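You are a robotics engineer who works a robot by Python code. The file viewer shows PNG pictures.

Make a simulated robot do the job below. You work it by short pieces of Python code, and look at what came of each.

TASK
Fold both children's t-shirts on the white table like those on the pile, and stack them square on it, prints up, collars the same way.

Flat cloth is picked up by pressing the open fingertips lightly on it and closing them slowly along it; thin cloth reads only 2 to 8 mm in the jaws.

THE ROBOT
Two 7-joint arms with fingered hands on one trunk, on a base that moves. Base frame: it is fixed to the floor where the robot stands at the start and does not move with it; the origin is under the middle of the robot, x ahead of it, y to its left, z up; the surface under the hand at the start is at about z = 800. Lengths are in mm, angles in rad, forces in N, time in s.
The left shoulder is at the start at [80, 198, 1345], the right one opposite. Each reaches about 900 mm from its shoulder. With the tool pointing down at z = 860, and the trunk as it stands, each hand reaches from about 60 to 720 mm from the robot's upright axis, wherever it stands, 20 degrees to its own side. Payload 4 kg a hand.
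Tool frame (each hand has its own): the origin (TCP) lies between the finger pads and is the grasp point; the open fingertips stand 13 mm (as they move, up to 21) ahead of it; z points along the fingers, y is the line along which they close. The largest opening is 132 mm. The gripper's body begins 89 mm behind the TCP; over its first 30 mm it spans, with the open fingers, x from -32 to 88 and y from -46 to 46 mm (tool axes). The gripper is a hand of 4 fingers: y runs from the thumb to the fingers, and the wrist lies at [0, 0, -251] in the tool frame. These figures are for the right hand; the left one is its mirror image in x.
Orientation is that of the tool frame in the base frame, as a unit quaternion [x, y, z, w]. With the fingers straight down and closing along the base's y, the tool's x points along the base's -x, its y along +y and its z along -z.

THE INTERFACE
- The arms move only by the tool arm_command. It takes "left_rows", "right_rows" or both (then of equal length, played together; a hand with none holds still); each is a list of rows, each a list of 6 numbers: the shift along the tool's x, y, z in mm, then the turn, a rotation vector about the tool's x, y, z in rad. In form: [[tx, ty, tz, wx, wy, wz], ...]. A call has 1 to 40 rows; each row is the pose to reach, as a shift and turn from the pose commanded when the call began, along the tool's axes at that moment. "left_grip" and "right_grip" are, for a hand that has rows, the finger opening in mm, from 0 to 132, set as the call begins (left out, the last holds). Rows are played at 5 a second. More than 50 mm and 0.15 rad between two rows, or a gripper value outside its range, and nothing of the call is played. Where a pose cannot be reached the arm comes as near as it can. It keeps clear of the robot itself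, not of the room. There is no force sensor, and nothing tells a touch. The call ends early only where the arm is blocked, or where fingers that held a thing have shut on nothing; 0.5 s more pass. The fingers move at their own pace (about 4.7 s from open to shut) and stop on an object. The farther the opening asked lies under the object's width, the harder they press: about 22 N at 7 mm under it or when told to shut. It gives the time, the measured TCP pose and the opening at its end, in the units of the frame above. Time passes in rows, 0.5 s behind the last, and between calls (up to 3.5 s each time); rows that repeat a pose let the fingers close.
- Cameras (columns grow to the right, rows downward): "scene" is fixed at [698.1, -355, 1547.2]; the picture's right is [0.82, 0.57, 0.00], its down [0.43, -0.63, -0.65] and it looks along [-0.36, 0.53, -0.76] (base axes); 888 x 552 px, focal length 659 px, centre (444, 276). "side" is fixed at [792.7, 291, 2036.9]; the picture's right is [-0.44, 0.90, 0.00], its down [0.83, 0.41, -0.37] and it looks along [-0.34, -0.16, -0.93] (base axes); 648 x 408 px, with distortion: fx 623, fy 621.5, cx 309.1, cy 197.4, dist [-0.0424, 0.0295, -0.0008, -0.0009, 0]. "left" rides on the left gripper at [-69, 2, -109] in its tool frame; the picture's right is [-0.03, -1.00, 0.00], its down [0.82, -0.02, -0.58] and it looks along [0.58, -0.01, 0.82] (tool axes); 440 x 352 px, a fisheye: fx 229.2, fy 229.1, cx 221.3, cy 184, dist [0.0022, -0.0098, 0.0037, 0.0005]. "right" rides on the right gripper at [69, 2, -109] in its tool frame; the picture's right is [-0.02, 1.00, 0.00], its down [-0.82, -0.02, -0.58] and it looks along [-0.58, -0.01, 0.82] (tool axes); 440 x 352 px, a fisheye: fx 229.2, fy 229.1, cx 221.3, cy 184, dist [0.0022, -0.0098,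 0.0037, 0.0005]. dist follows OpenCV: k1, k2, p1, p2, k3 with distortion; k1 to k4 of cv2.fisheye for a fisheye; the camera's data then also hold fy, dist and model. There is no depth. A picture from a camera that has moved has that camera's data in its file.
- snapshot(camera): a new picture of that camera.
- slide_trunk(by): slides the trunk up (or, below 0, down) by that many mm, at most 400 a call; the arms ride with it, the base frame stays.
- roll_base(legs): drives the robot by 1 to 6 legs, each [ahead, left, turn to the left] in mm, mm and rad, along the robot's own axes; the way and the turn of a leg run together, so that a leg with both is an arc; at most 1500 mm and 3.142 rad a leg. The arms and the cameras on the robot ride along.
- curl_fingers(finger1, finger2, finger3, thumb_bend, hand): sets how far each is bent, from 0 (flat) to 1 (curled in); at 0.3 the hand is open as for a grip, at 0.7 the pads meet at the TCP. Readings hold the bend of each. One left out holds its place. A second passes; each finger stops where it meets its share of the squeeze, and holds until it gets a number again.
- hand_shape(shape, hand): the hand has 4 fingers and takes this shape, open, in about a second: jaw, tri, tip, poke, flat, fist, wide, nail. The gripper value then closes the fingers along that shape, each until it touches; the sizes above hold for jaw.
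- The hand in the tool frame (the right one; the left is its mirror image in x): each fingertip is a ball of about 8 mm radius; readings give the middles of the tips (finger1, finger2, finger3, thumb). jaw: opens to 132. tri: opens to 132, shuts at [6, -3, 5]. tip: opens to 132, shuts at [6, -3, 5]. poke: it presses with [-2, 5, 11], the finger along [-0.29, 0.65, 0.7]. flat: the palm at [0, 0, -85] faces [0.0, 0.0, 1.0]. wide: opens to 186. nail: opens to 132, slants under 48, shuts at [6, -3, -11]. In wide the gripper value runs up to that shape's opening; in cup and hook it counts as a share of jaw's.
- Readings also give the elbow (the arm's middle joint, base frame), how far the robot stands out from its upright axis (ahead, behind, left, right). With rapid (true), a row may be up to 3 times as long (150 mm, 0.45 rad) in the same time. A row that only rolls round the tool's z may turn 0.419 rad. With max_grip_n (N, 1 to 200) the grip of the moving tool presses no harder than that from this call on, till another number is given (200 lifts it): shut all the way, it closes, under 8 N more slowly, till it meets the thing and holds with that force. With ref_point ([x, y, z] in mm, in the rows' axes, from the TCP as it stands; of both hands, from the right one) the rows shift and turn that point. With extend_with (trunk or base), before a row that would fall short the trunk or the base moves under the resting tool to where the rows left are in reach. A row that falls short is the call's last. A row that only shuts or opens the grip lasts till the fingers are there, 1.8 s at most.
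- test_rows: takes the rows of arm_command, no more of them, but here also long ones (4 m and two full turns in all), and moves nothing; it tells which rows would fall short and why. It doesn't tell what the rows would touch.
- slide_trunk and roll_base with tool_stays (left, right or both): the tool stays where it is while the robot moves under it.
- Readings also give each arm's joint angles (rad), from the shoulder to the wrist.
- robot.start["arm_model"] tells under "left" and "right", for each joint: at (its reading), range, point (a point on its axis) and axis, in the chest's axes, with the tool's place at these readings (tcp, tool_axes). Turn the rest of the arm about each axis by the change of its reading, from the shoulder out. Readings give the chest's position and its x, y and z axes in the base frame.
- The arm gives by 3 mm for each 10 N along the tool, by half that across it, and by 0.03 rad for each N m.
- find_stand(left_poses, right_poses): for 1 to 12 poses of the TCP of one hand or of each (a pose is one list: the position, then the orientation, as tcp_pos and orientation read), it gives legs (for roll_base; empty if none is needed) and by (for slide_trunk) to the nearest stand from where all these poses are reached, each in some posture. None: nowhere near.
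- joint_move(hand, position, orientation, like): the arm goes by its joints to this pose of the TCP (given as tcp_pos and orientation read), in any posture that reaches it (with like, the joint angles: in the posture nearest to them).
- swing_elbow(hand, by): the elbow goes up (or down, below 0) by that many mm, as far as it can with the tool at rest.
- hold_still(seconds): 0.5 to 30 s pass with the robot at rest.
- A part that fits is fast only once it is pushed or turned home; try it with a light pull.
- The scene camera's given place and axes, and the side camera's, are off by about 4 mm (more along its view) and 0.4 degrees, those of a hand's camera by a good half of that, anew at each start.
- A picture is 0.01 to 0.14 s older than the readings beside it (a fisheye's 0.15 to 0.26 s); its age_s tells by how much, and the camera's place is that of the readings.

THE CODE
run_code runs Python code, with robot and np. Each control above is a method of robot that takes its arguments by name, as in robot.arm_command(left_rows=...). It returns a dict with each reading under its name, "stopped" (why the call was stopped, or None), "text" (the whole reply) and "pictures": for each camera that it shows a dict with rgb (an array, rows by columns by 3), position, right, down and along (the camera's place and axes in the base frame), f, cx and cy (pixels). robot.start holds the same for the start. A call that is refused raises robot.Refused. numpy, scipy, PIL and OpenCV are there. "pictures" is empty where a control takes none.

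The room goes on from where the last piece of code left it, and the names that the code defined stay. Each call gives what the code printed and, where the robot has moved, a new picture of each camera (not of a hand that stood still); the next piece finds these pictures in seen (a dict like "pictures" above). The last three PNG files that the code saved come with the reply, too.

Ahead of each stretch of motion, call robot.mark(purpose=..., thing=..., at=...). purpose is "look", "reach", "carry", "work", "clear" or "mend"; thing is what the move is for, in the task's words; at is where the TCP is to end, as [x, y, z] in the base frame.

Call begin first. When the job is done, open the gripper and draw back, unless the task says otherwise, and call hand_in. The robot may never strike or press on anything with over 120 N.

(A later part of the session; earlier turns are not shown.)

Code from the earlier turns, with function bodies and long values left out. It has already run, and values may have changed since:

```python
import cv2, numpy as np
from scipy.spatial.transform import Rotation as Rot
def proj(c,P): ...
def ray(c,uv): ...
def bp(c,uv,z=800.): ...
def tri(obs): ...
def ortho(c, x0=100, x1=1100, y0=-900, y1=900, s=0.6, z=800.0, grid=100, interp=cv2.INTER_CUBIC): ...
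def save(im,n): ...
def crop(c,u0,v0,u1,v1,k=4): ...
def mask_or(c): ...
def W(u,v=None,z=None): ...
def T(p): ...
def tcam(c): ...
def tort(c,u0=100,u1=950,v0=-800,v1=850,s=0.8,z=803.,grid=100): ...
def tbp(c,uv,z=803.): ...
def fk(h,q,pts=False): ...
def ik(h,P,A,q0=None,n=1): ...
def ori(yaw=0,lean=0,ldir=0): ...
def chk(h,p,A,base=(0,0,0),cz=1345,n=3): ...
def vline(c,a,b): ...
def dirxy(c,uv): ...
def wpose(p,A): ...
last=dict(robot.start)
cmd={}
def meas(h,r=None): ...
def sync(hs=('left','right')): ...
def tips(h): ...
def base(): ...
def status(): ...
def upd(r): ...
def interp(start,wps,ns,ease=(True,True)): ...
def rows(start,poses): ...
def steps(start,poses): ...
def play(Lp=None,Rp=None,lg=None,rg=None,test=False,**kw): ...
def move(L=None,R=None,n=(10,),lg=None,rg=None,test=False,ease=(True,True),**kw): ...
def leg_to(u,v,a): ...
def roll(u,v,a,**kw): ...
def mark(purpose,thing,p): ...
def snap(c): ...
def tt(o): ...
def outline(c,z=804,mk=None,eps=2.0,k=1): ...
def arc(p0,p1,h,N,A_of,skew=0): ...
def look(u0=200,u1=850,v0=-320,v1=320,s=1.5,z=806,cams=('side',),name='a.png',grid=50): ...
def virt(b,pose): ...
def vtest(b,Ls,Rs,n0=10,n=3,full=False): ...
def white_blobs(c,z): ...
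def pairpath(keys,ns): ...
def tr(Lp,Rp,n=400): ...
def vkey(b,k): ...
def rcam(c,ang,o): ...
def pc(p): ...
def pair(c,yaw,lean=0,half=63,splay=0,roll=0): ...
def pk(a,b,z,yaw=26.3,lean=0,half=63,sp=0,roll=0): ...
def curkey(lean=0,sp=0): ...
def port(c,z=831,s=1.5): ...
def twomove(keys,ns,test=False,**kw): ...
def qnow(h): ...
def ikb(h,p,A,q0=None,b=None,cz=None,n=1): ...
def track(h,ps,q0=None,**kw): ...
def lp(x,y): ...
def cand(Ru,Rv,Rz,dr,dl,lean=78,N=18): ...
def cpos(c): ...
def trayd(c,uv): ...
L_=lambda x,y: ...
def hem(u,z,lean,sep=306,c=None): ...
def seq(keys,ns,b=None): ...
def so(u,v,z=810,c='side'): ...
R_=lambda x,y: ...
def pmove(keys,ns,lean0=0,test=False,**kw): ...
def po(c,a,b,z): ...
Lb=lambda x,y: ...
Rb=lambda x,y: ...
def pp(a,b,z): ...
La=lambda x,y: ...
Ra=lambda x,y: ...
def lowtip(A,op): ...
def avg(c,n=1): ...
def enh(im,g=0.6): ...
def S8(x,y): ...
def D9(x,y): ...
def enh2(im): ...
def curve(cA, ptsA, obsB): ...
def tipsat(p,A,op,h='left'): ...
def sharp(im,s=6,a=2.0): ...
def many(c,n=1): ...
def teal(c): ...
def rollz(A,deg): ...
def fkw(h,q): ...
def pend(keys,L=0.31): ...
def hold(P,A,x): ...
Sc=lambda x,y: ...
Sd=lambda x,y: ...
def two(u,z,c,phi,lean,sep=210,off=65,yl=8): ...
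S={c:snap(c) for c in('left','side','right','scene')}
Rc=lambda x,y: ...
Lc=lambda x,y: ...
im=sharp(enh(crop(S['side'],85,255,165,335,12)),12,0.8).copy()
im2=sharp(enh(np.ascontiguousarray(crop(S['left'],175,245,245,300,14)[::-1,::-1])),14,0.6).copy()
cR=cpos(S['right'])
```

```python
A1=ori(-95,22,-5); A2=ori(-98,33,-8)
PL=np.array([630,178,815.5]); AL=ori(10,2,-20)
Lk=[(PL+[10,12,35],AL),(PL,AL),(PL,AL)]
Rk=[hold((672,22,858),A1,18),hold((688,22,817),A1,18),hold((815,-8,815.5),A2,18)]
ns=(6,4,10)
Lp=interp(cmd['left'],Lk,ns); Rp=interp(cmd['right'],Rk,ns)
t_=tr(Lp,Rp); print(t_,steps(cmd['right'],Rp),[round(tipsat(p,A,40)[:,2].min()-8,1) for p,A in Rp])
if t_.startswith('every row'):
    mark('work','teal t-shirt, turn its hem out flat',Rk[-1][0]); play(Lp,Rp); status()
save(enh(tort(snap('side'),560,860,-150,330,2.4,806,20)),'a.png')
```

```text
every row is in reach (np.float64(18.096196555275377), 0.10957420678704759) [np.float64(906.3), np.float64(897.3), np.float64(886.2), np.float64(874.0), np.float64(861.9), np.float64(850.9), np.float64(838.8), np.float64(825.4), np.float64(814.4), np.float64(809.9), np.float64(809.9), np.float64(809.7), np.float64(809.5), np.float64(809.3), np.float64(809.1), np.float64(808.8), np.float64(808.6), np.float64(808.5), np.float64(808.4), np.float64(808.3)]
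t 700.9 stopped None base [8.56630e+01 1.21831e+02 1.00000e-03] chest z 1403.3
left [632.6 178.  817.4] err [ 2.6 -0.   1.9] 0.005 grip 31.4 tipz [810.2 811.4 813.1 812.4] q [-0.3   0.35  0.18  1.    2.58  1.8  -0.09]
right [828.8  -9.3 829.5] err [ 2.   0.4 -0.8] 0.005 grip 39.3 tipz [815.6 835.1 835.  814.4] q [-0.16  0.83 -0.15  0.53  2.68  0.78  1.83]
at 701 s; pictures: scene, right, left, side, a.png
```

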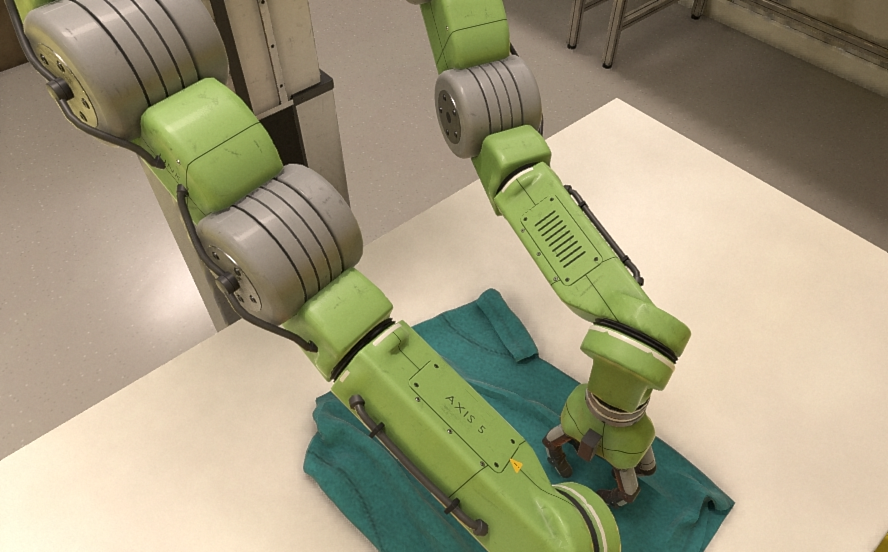

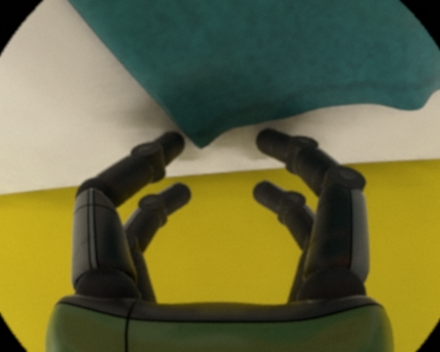

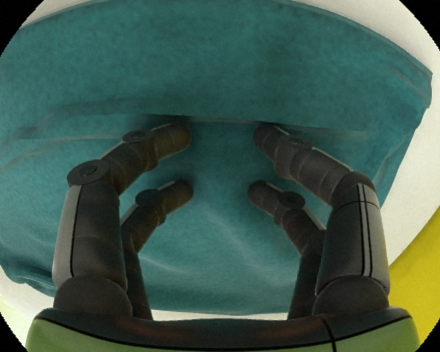

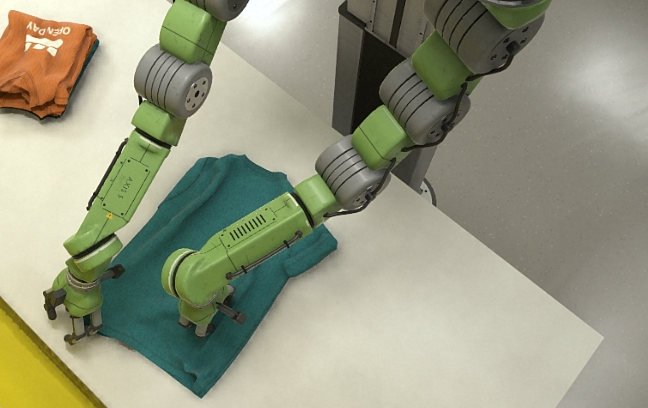

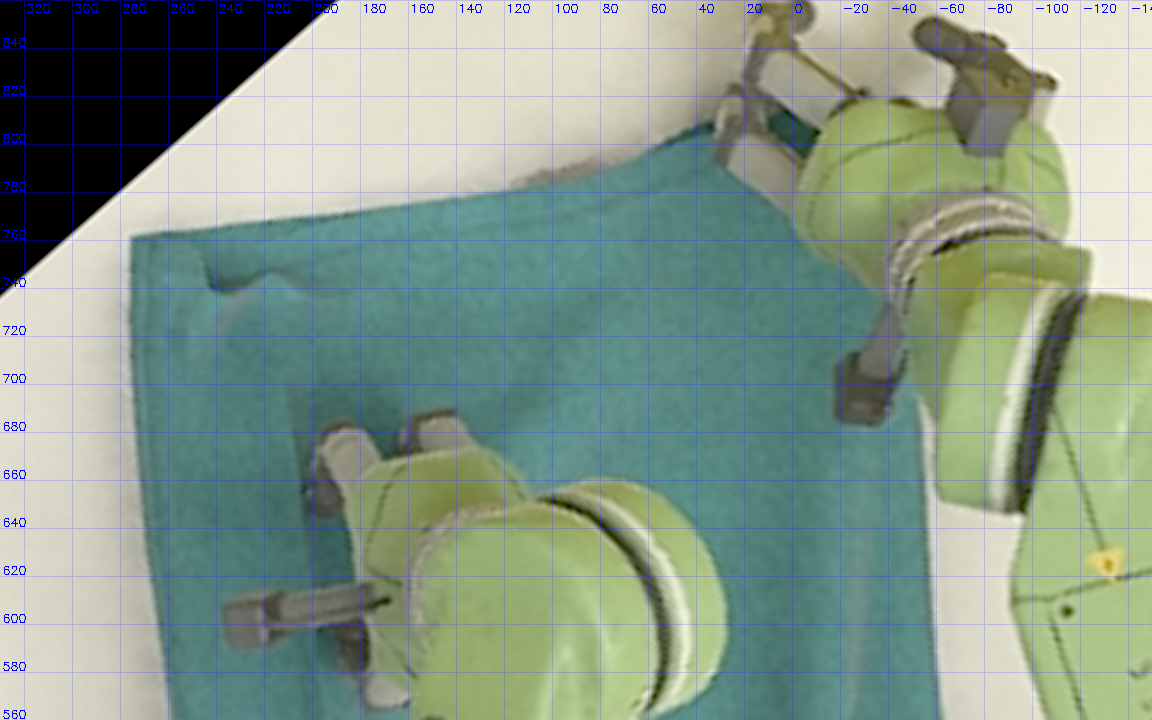

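```python
Lk=[((622,182,860),AL),((480,215,930),ori(10,0,0)),((345,230,945),ori(10,0,0))]
Rk=[(cmd['right'][0]+[-6,-3,40],ori(-90,30,-8)),((620,-65,935),ori(-45,14,0)),((390,-95,945),ori(8,0,0))]
ns=(3,8,8)
Lp=interp(cmd['left'],Lk,ns); Rp=interp(cmd['right'],Rk,ns)
t_=tr(Lp,Rp); print(t_,steps(cmd['right'],Rp))
if t_.startswith('every row'):
    mark('reach','teal t-shirt, its shoulders',Rk[-1][0]); play(Lp,Rp,lg=30,rg=30); status()
S={c:snap(c) for c in('left','side','right','scene')}
save(np.hstack([enh(tort(S[c],260,860,-150,350,1.7,804,50)) for c in('side','scene')]),'a.png')
save(np.hstack([enh(tort(S[c],260,860,-150,350,1.7,804,50)) for c in('left','right')]),'b.png')
```

```text
every row is in reach (np.float64(37.03176470761508), 0.15345384128581704)
Traceback (most recent call last):
  File "code284", line 7, in <module>
    mark('reach','teal t-shirt, its shoulders',Rk[-1][0]); play(Lp,Rp,lg=30,rg=30); status()
                                                           ~~~~^^^^^^^^^^^^^^^^^^^
  File "code10", line 52, in play
    r=upd(robot.arm_command(**a,**kw))
          ~~~~~~~~~~~~~~~~~^^^^^^^^^^
Refused: row 15 steps farther than a row can; nothing moved
at 701 s; pictures: scene, side
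```

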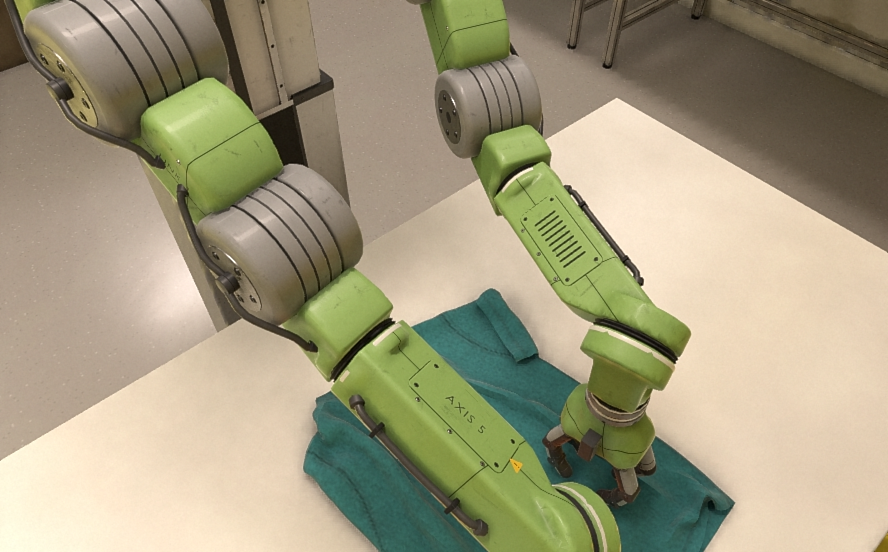

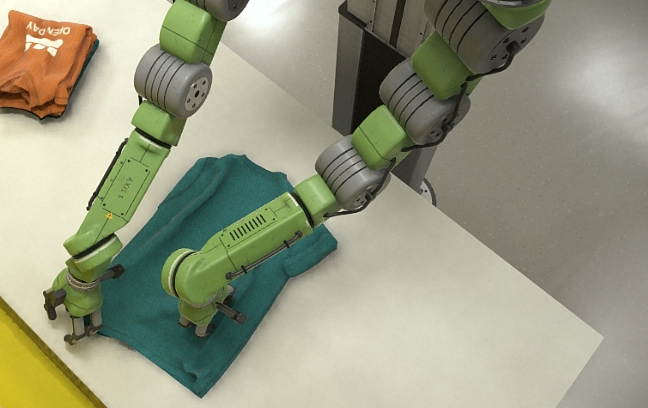

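```python
def go(Lk,Rk,ns,purpose,thing,lg=None,rg=None,**kw):
    ns=list(ns)
    for it in range(12):
        Lp=interp(cmd['left'],Lk,ns) if Lk else None; Rp=interp(cmd['right'],Rk,ns) if Rk else None
        worst=np.zeros(sum(ns))
        for h,ps in(('left',Lp),('right',Rp)):
            if ps:
                q=[cmd[h]]+ps
                worst=np.maximum(worst,[max(np.linalg.norm(a[0]-b[0])/49,Rot.from_matrix(a[1].T@b[1]).magnitude()/0.147) for a,b in zip(q,q[1:])])
        if worst.max()<=1: break
        ns[int(np.searchsorted(np.cumsum(ns),worst.argmax(),side='right'))]+=1
    n=sum(ns); t_=tr(Lp or [cmd['left']]*n,Rp or [cmd['right']]*n); print(t_,ns)
    if not t_.startswith('every row'): return False
    mark(purpose,thing,(Rp or Lp)[-1][0]); r=play(Lp,Rp,lg,rg,**kw); status(); return not r['stopped']
go(Lk,Rk,(3,8,9),'reach','teal t-shirt, its shoulders',lg=30,rg=30)
S={c:snap(c) for c in('left','side','right','scene')}
save(np.hstack([enh(tort(S[c],260,860,-150,350,1.7,804,50)) for c in('side','scene')]),'a.png')
save(np.hstack([enh(tort(S[c],260,860,-150,350,1.7,804,50)) for c in('left','right')]),'b.png')
```

```text
every row is in reach [3, 8, 9]
t 706.1 stopped None base [8.56630e+01 1.21831e+02 1.00000e-03] chest z 1402.7
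left [345.9 230.4 944.4] err [ 0.9  0.4 -0.6] 0.004 grip 30.4 tipz [939.  938.4 939.2 938.8] q [-0.45 -0.78  0.7   2.04  2.1   2.57 -0.42]
right [391.2 -94.  943.7] err [ 1.2  1.  -1.3] 0.005 grip 29.0 tipz [939.2 938.9 938.6 937.9] q [ 0.08 -0.8   0.87  1.86  2.16  2.5  -1.2 ]
at 706 s; pictures: scene, right, left, side, a.png, b.png
```

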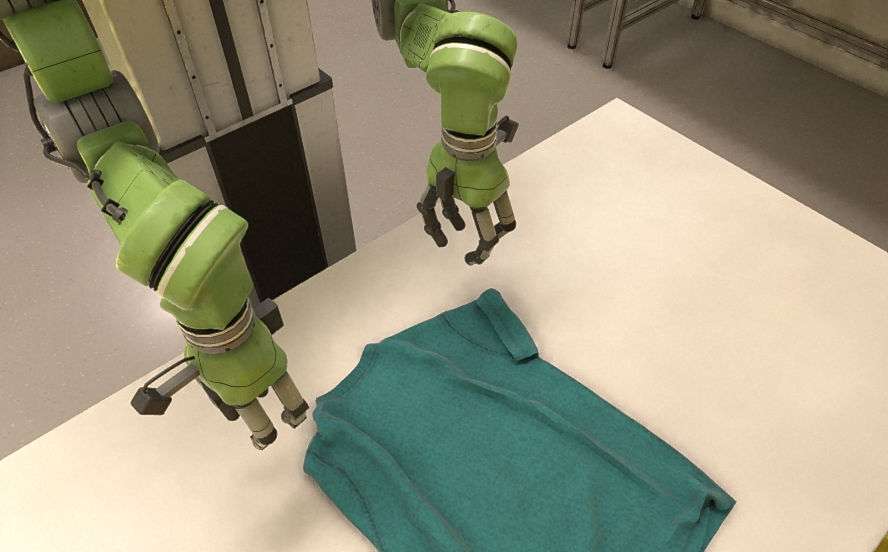

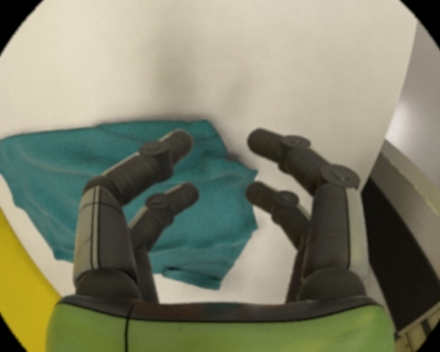

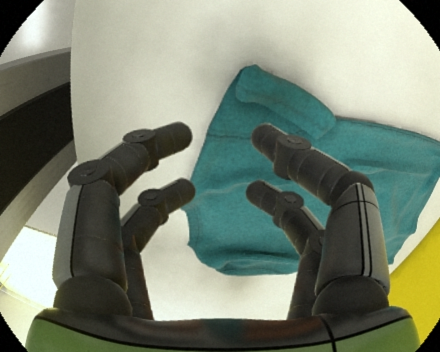

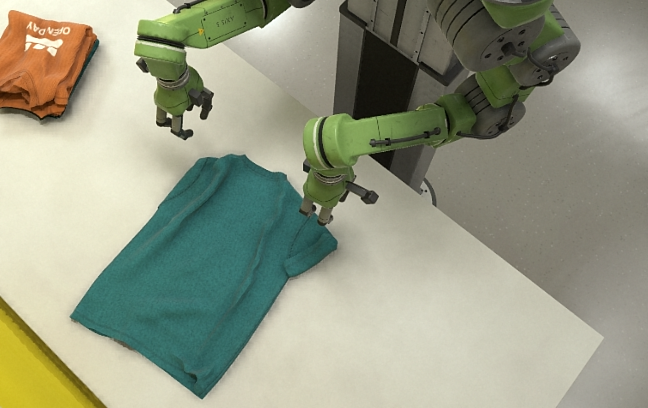

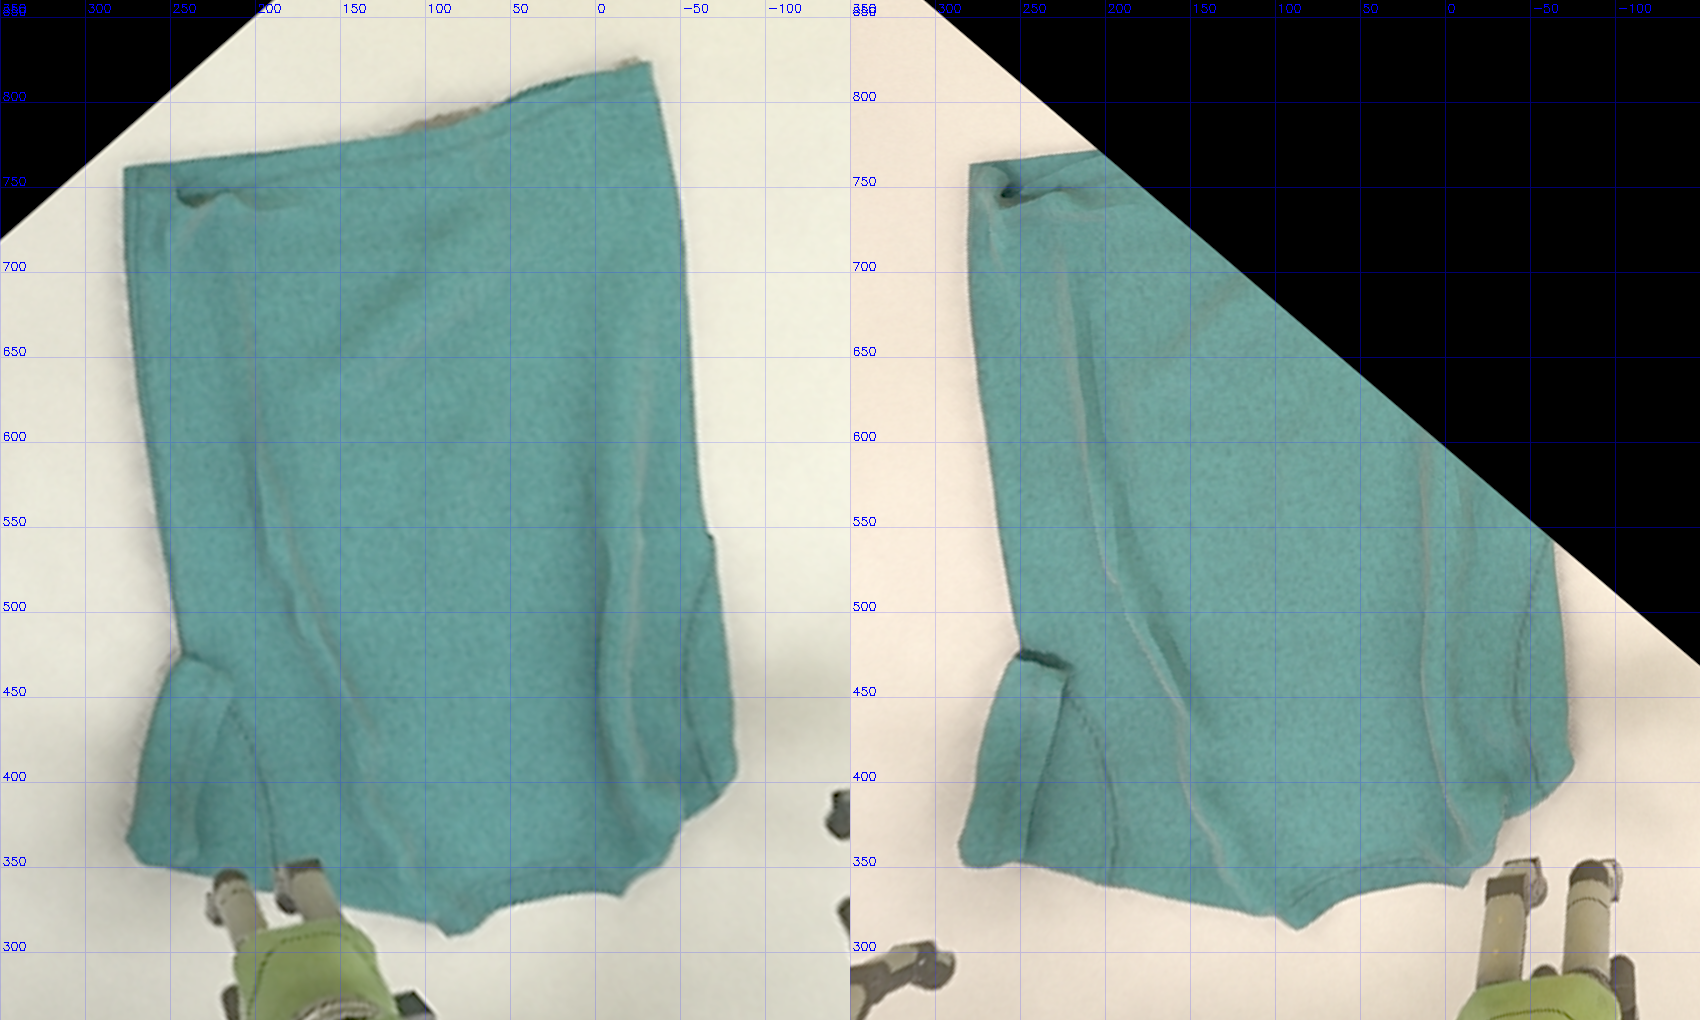

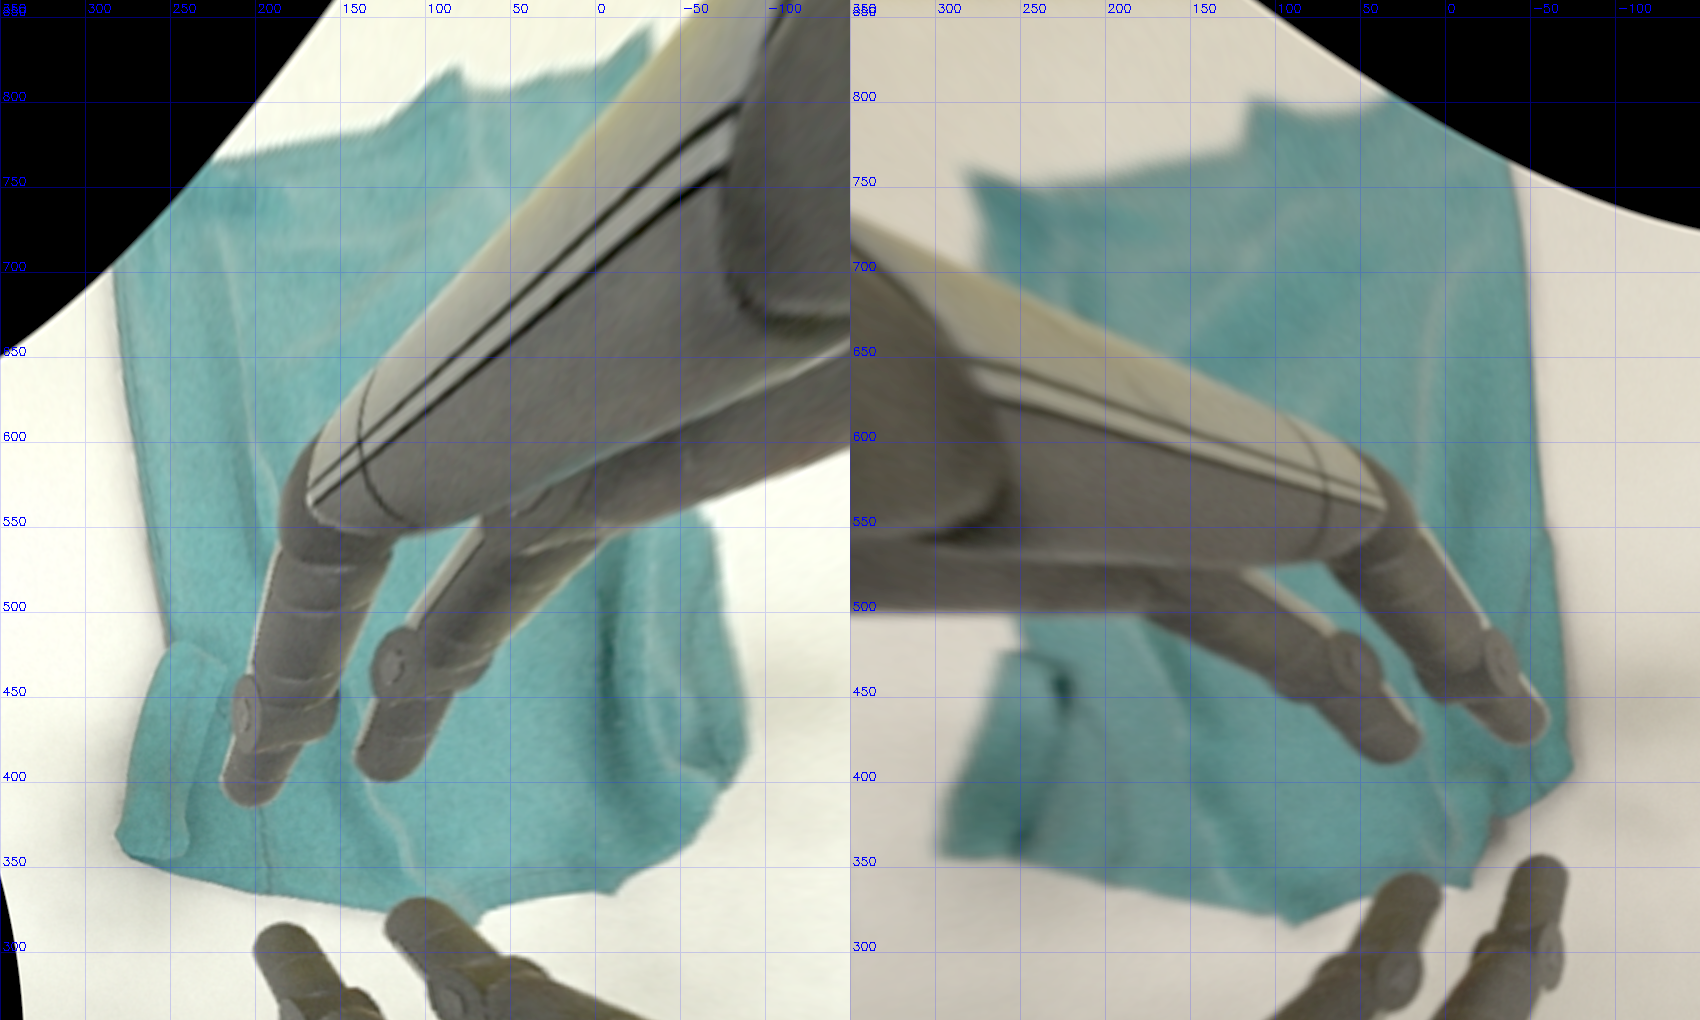

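```python
nL=np.array([np.cos(np.radians(76)),np.sin(np.radians(76)),0]); nR=np.array([np.cos(np.radians(-84)),np.sin(np.radians(-84)),0])
AL=ori(76,0,0); AR=ori(-84,4,-84)
GL=np.array([410,272,816.5])-nL*28; GR=np.array([434,-75,820.])-nR*26
print(tipsat(GL,AL,30).round(),tipsat(GR,AR,24).round(1))
go([(GL+[-6,0,40],ori(68)),(GL,AL)],[(GR+[-4,-4,42],ori(-76,4,-84)),(GR,AR)],(11,5),'reach','teal t-shirt, both sleeves',rg=24)
S={c:snap(c) for c in('left','right')}
save(enh(np.hstack([crop(S[c],70,20,370,300,3)[::-1,::-1] for c in('left','right')])),'a.png')
```

```text
[[415. 218. 812.]
 [380. 227. 812.]
 [391. 272. 812.]
 [426. 263. 812.]] [[411.3 -31.5 813.6]
 [447.1 -27.8 813.6]
 [451.3 -67.4 816.4]
 [415.5 -71.2 816.4]]
every row is in reach [14, 5]
t 710.4 stopped None base [8.56630e+01 1.21831e+02 1.00000e-03] chest z 1402.8
left [405.3 245.3 816.9] err [2.1 0.5 0.4] 0.004 grip 30.4 tipz [811.4 810.8 811.8 811.4] q [-0.3  -0.37  0.19  1.85  2.45  2.05  0.94]
right [432.7 -48.6 819.1] err [ 1.4  0.6 -0.9] 0.003 grip 24.1 tipz [812.3 812.7 815.9 816. ] q [-0.17 -0.34  0.24  1.78  2.37  2.07  0.93]
at 710 s; pictures: scene, right, left, side, a.png
```

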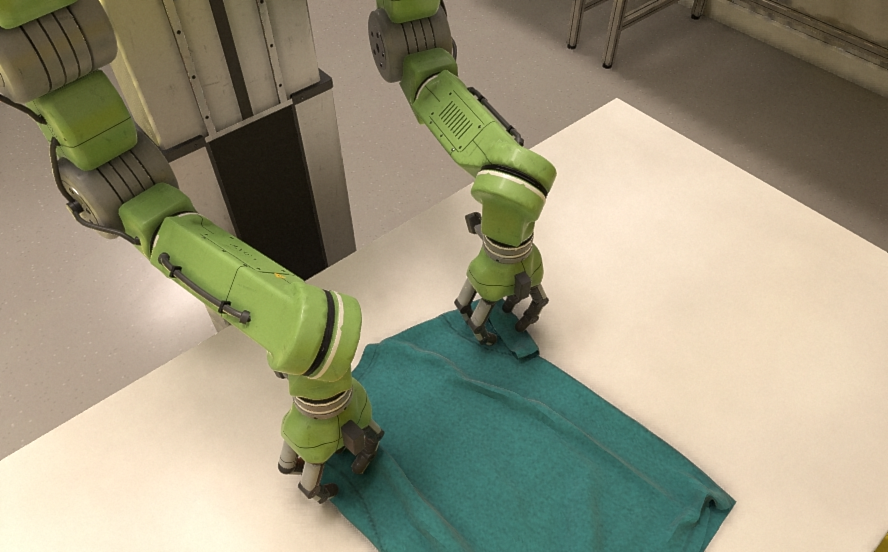

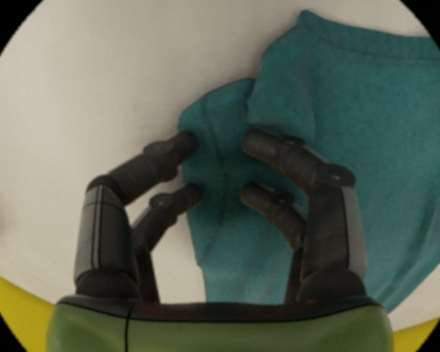

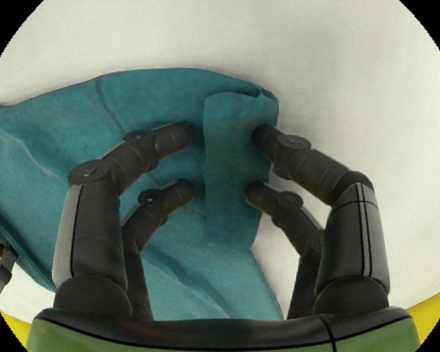

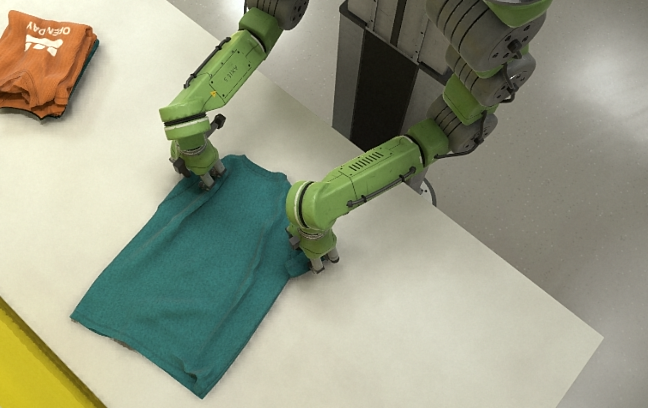

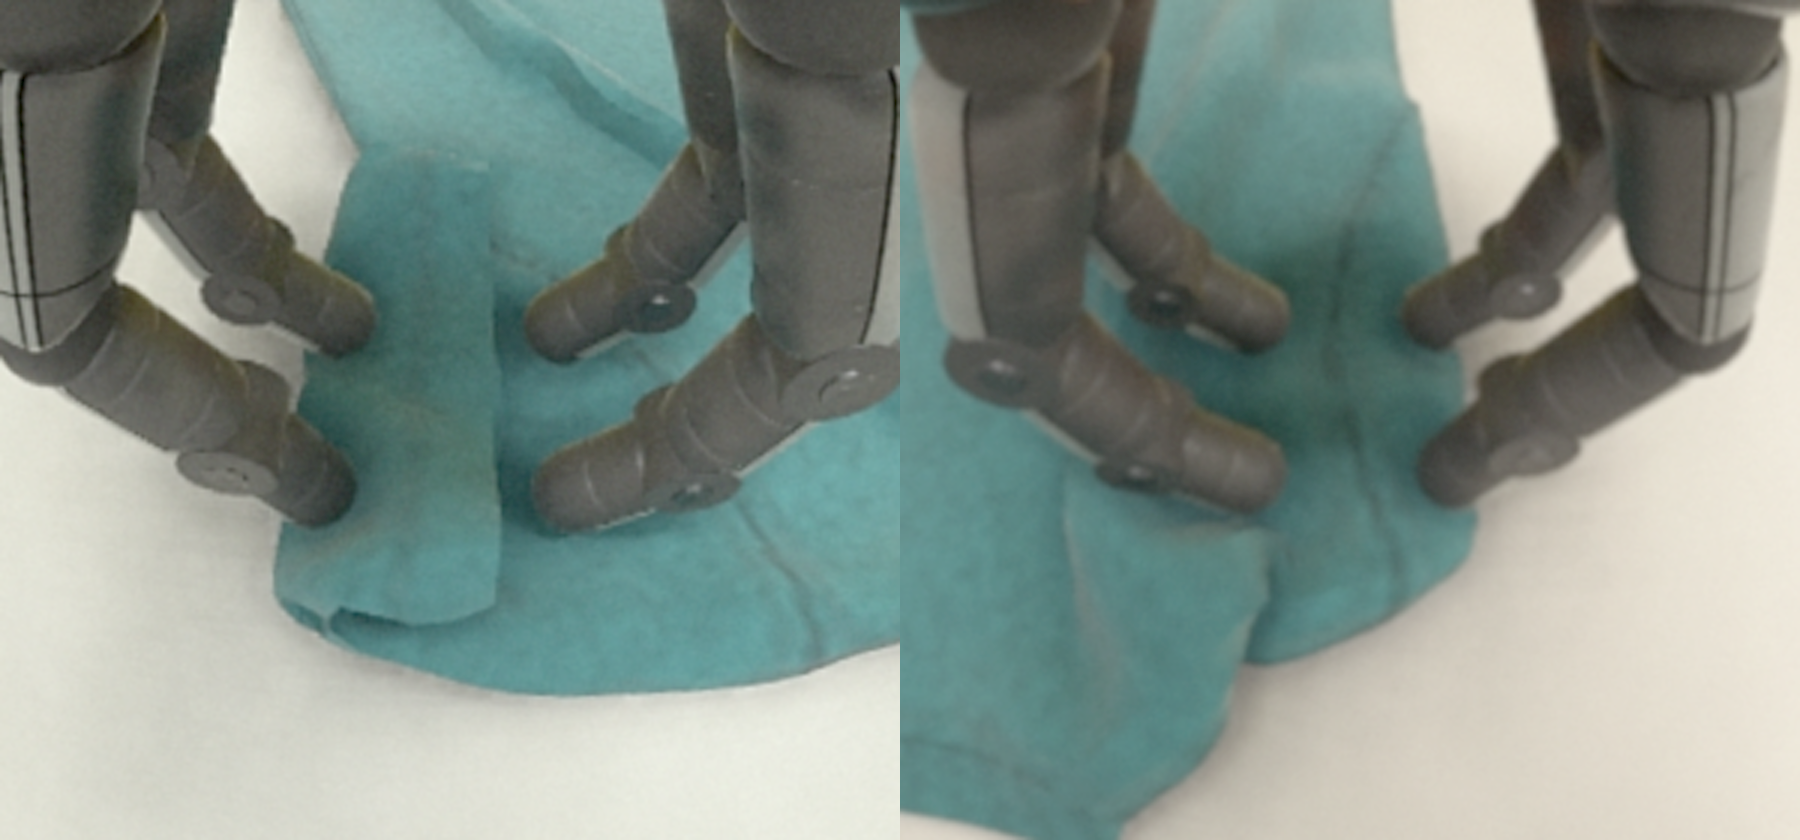

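```python
AR2=ori(-84,2,96)
pl2=GL-13*nL+[0,0,-1.0]; pr2=GR+9*nR+[0,0,-1.5]
mark('work','teal t-shirt, pinch both sleeves',pr2)
move([(pl2,None),(pl2,None)],[(pr2,AR2),(pr2,AR2)],n=(5,2),lg=0,rg=0,ease=(False,True)); status()
go([(pl2+[-6,3,14],AL)],[(pr2+[-12,22,62],ori(-85,8,-84))],(6,),'work','teal t-shirt, lift its right side off the tucked sleeve')
S={c:snap(c) for c in('left','right','scene')}
save(enh(np.hstack([crop(S[c],70,20,370,300,3)[::-1,::-1] for c in('left','right')])),'a.png'); print(last['left_fingertips'],last['right_fingertips'])
```

```text
t 712.3 stopped None base [8.56630e+01 1.21831e+02 1.00000e-03] chest z 1402.8
left [402.8 232.  817.9] err [ 2.7 -0.2  2.4] 0.008 grip 0.0 tipz [812.4 811.3 812.2 811.5] q [-0.35 -0.37  0.19  1.85  2.45  2.05  0.99]
right [433.8 -58.  818.4] err [ 1.5  0.1 -0.1] 0.003 grip 0.0 tipz [812.3 813.1 812.2 812.4] q [-0.03 -0.34  0.24  1.78  2.48  2.06  0.81]
every row is in reach [6]
t 714.1 stopped None base [8.56630e+01 1.21831e+02 1.00000e-03] chest z 1402.7
left [395.9 235.4 828.8] err [ 1.8  0.2 -0.7] 0.0 grip 0.0 tipz [824.  822.9 824.2 823.3] q [-0.35 -0.4   0.21  1.89  2.42  2.1   0.96]
right [421.7 -35.6 879.3] err [ 1.4  0.5 -1.2] 0.002 grip 0.0 tipz [871.8 872.4 874.4 874.8] q [-0.29 -0.43  0.39  1.89  2.1   2.38  0.84]
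[[-19.3, 8.9, 4.8], [17.9, 7.2, 5.9], [17.9, -11.1, 4.6], [-17.7, -8.2, 5.5]] [[18.1, 8.1, 6.4], [-17.9, 9.3, 5.7], [-17.9, -7.1, 6.0], [18.3, -1.9, 4.7]]
at 714 s; pictures: scene, right, left, side, a.png
```

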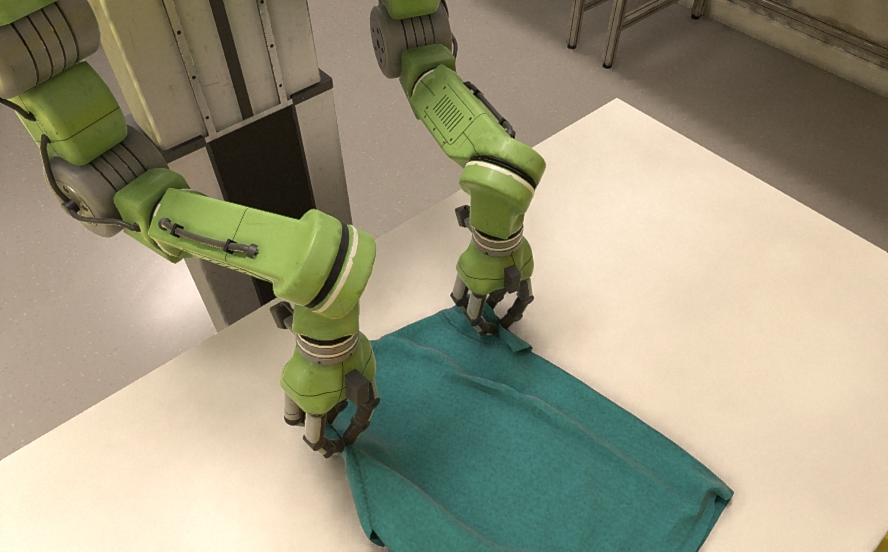

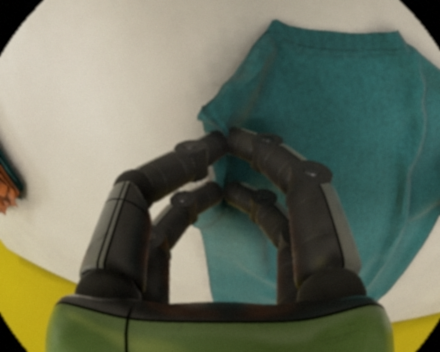

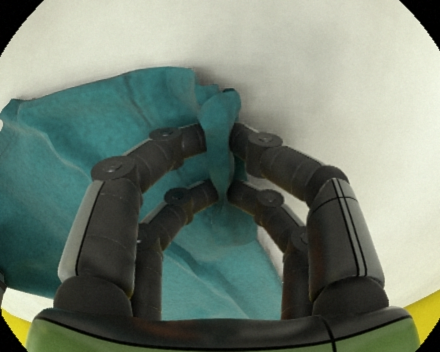

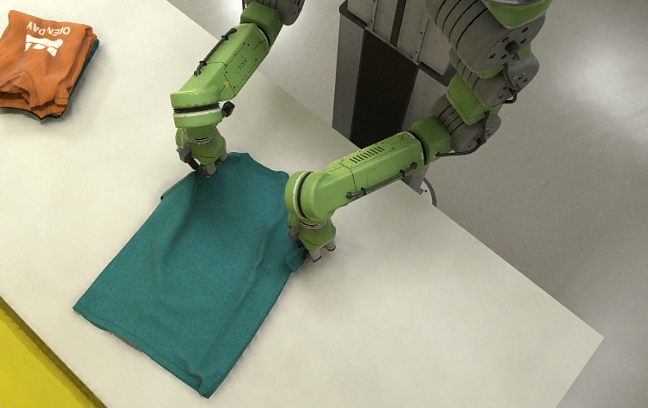

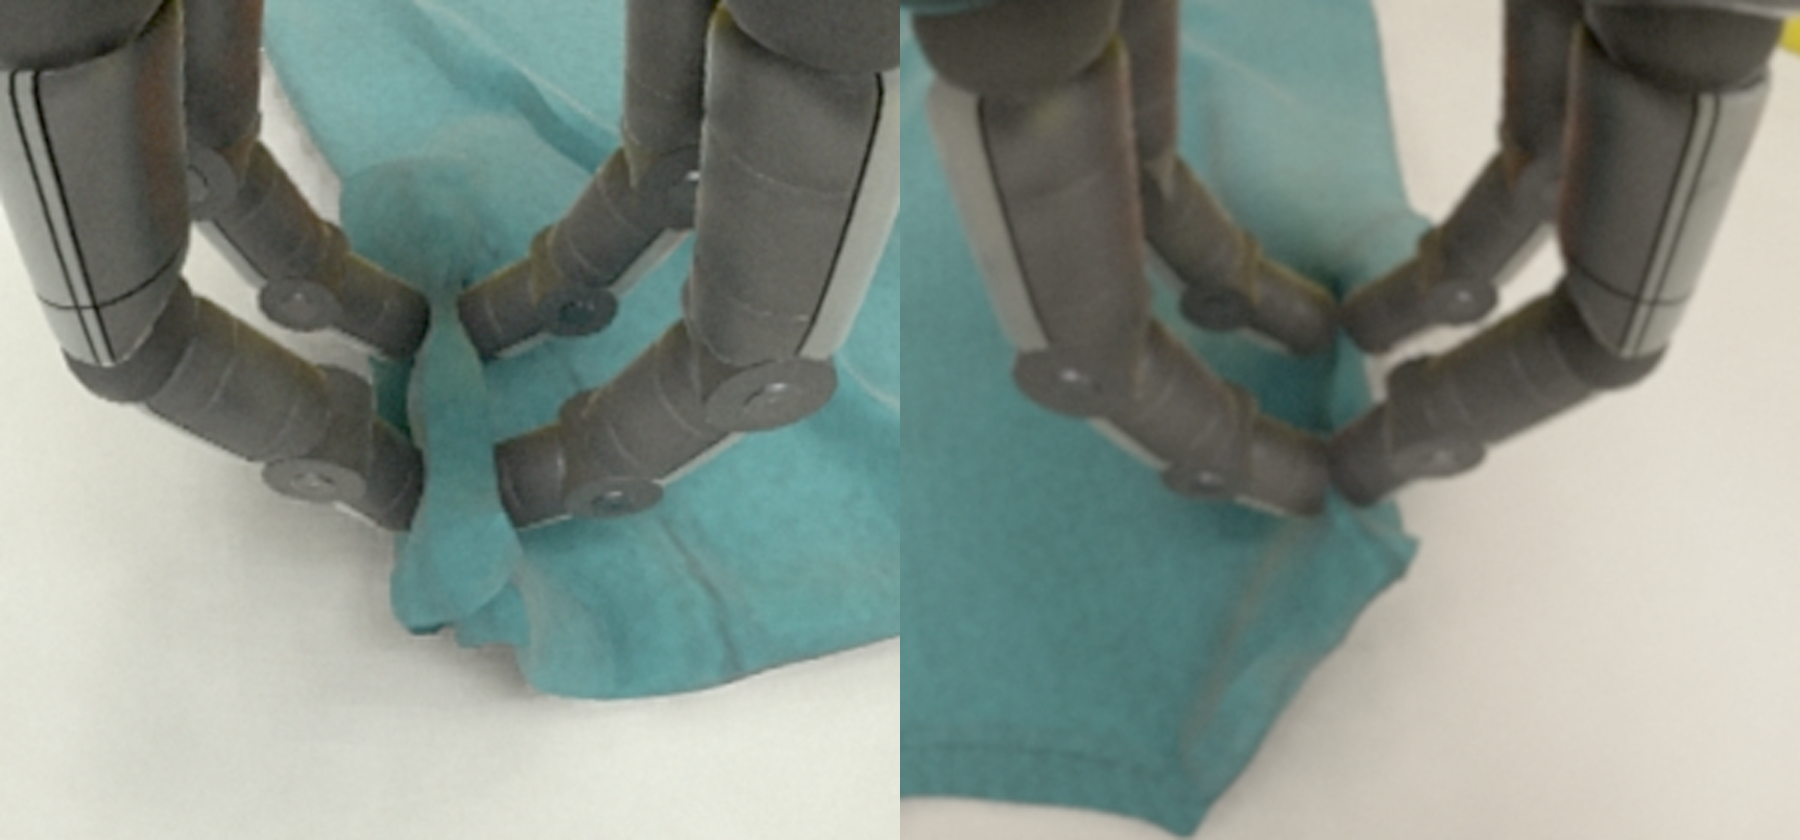

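```python
go([((366,250,827),ori(74))],[((362,14,962),ori(-88,22,-88))],(8,),'work','teal t-shirt, lift its right side off the tucked sleeve')
S={c:snap(c) for c in('left','right','scene','side')}
save(enh(np.hstack([crop(S[c],0,0,440,352,2)[::-1,::-1] for c in('left','right')])),'a.png')
save(enh(crop(S['scene'],220,280,520,552,4)),'b.png')
```

```text
every row is in reach [8]
t 716.5 stopped None base [8.56630e+01 1.21831e+02 1.00000e-03] chest z 1405.8
left [367.  250.7 826.1] err [ 1.   0.7 -0.9] 0.004 grip 0.0 tipz [821.4 820.1 821.1 820.7] q [-0.32 -0.4   0.02  2.05  2.44  2.07  0.92]
right [363.9  15.2 961. ] err [ 1.9  1.2 -1. ] 0.007 grip 0.0 tipz [952.  952.3 958.1 957.3] q [-0.76 -0.88  1.23  1.47  1.54  2.85  0.9 ]
at 717 s; pictures: scene, right, left, side, a.png, b.png
```

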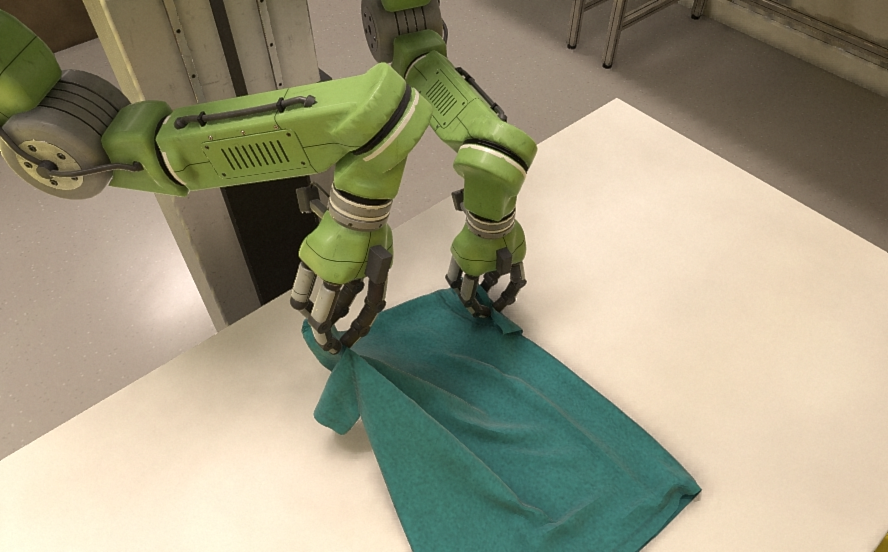

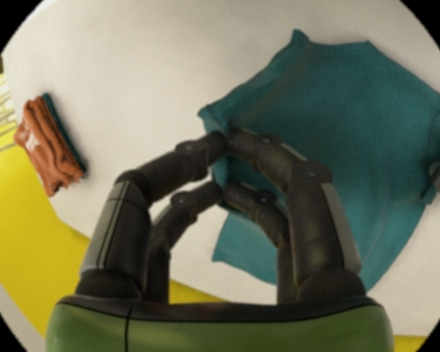

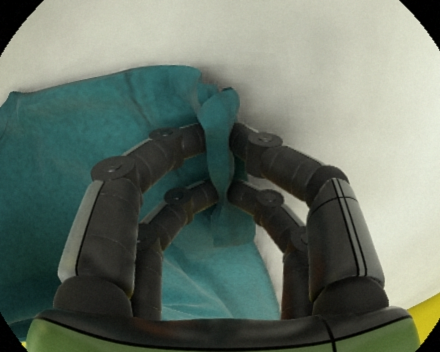

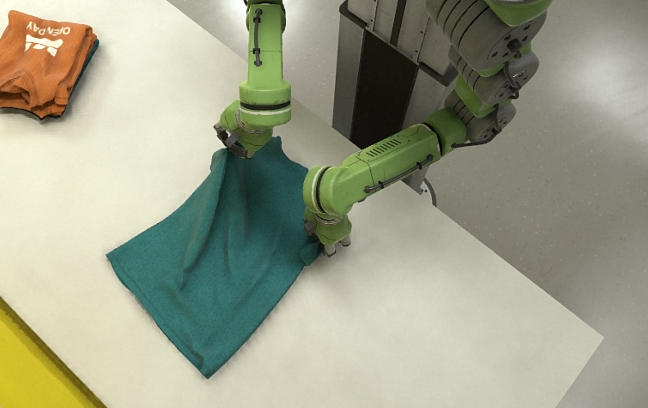

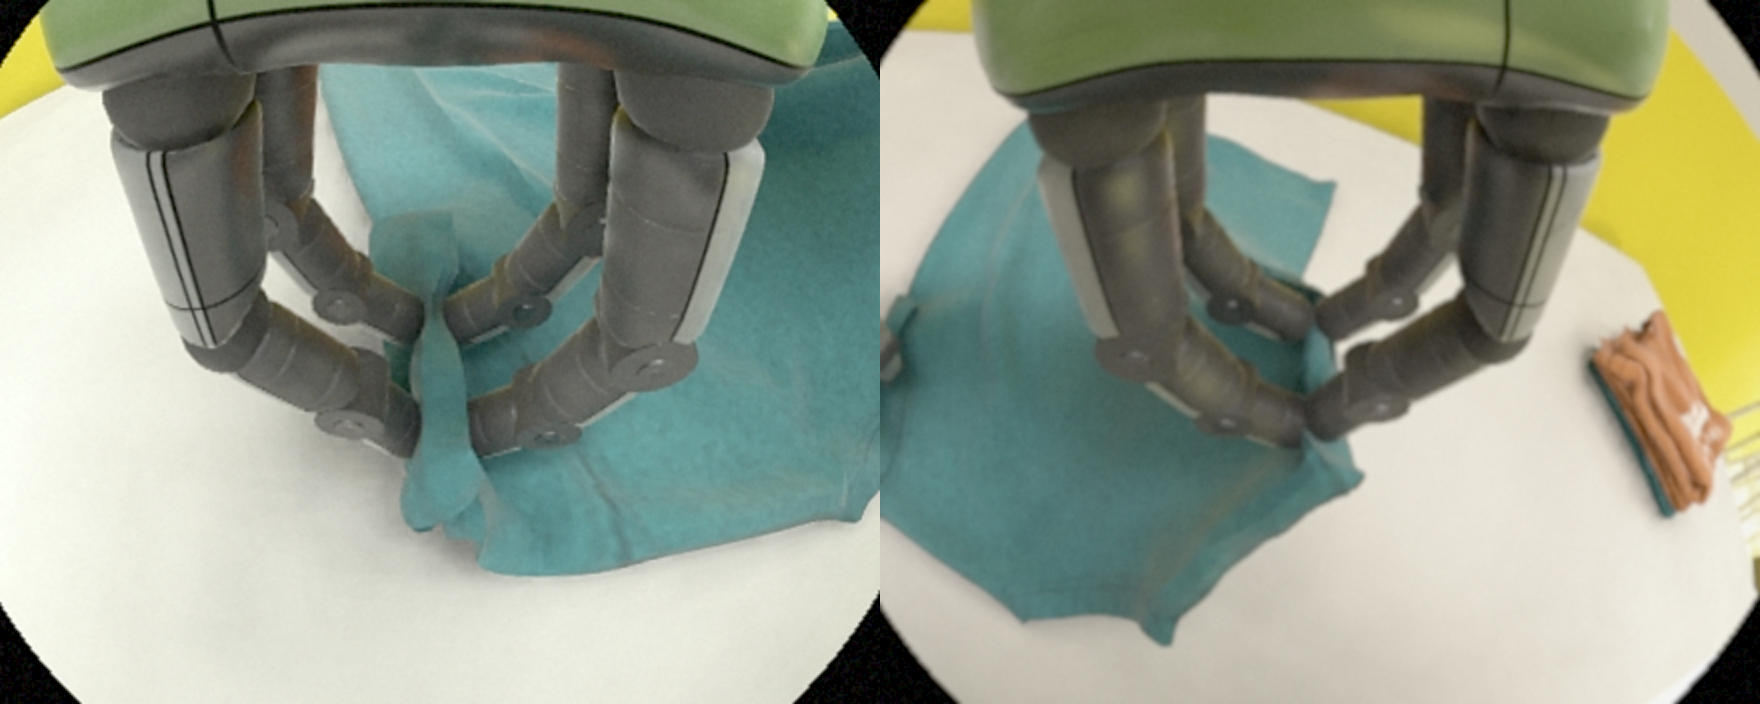

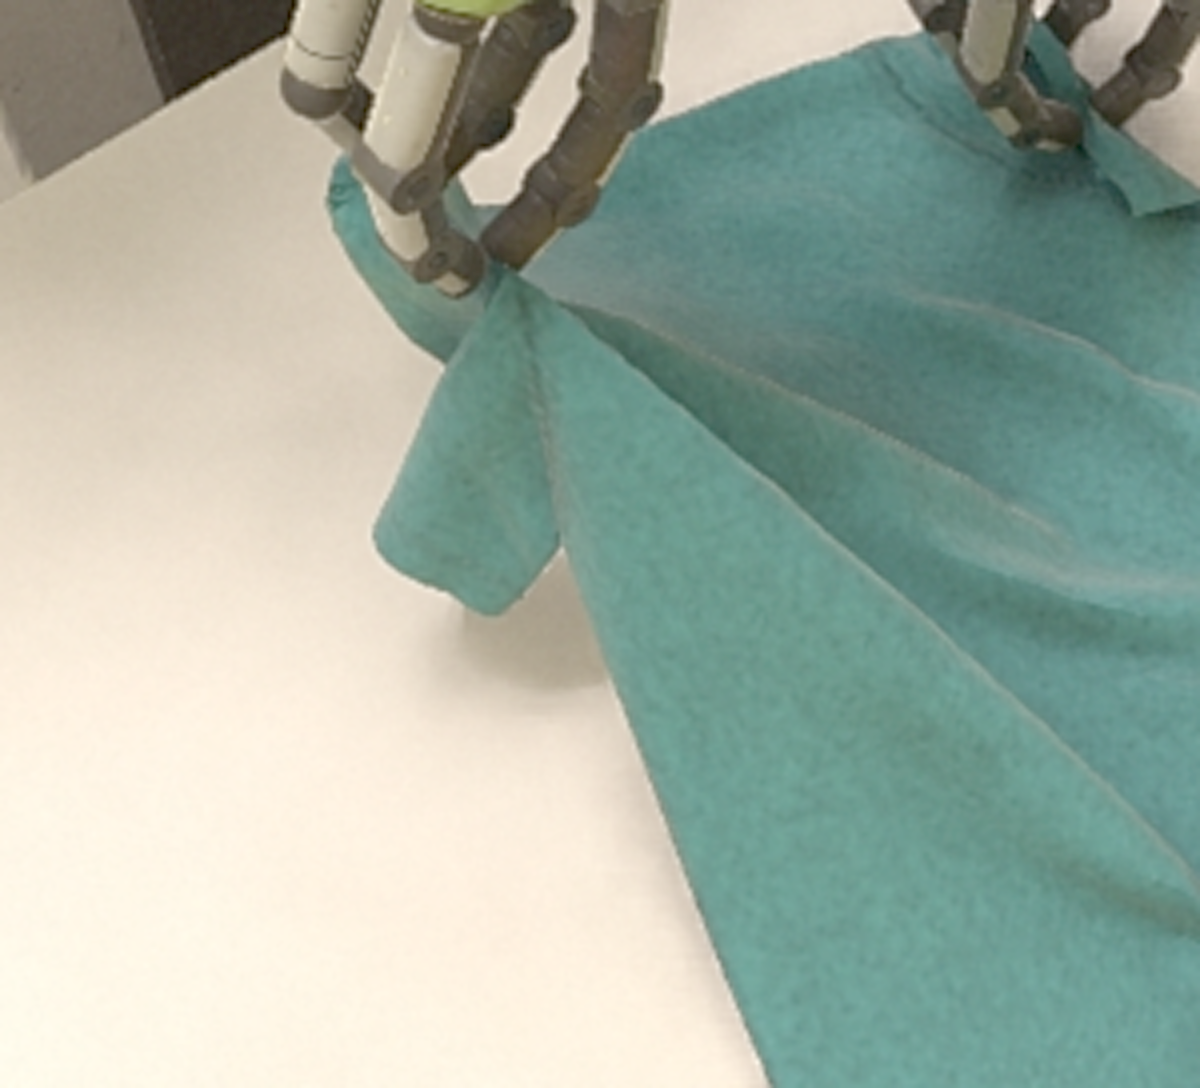

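```python
im=sharp(enh(crop(S['side'],180,115,290,225,9)),9,0.8).copy()
Sc=lambda x,y:(S['scene'],(220+(x+.5)/4-.5,280+(y+.5)/4-.5)); cR=cpos(S['scene'])
for k,pt in enumerate([(375,540),(495,610),(560,545),(335,190),(447,362),(462,615)]):
    d=trayd(*Sc(*pt)); P=[cR+d*(z-cR[2])/d[2] for z in np.arange(800,981,20)]
    uv=np.array([(proj(S['side'],W(p))-[180,115]+.5)*9 for p in P]); cv2.polylines(im,[uv.astype(np.int32)],False,(255,0,0),1)
    for p,q in zip(P,uv): cv2.circle(im,tuple(int(x) for x in q),2,(255,255,0),-1); cv2.putText(im,'%d:%d'%(k,round(p[2]-800)),tuple(int(x) for x in q),0,.4,(0,0,255),1)
    print(k,P[0].round(),P[3].round(),P[6].round())
save(im,'a.png'); save(enh(tort(S['side'],220,800,-120,380,1.7,804,50)),'b.png')
```

```text
0 [354. -26. 800.] [387. -37. 860.] [420. -48. 920.]
1 [398. -11. 800.] [427. -23. 860.] [457. -35. 920.]
2 [393.  18. 800.] [423.   3. 860.] [453. -11. 920.]
3 [230.  39. 800.] [273.  23. 860.] [316.   6. 920.]
4 [314.  29. 800.] [350.  13. 860.] [387.  -2. 920.]
5 [393. -20. 800.] [423. -31. 860.] [453. -43. 920.]
at 717 s; pictures: a.png, b.png
```

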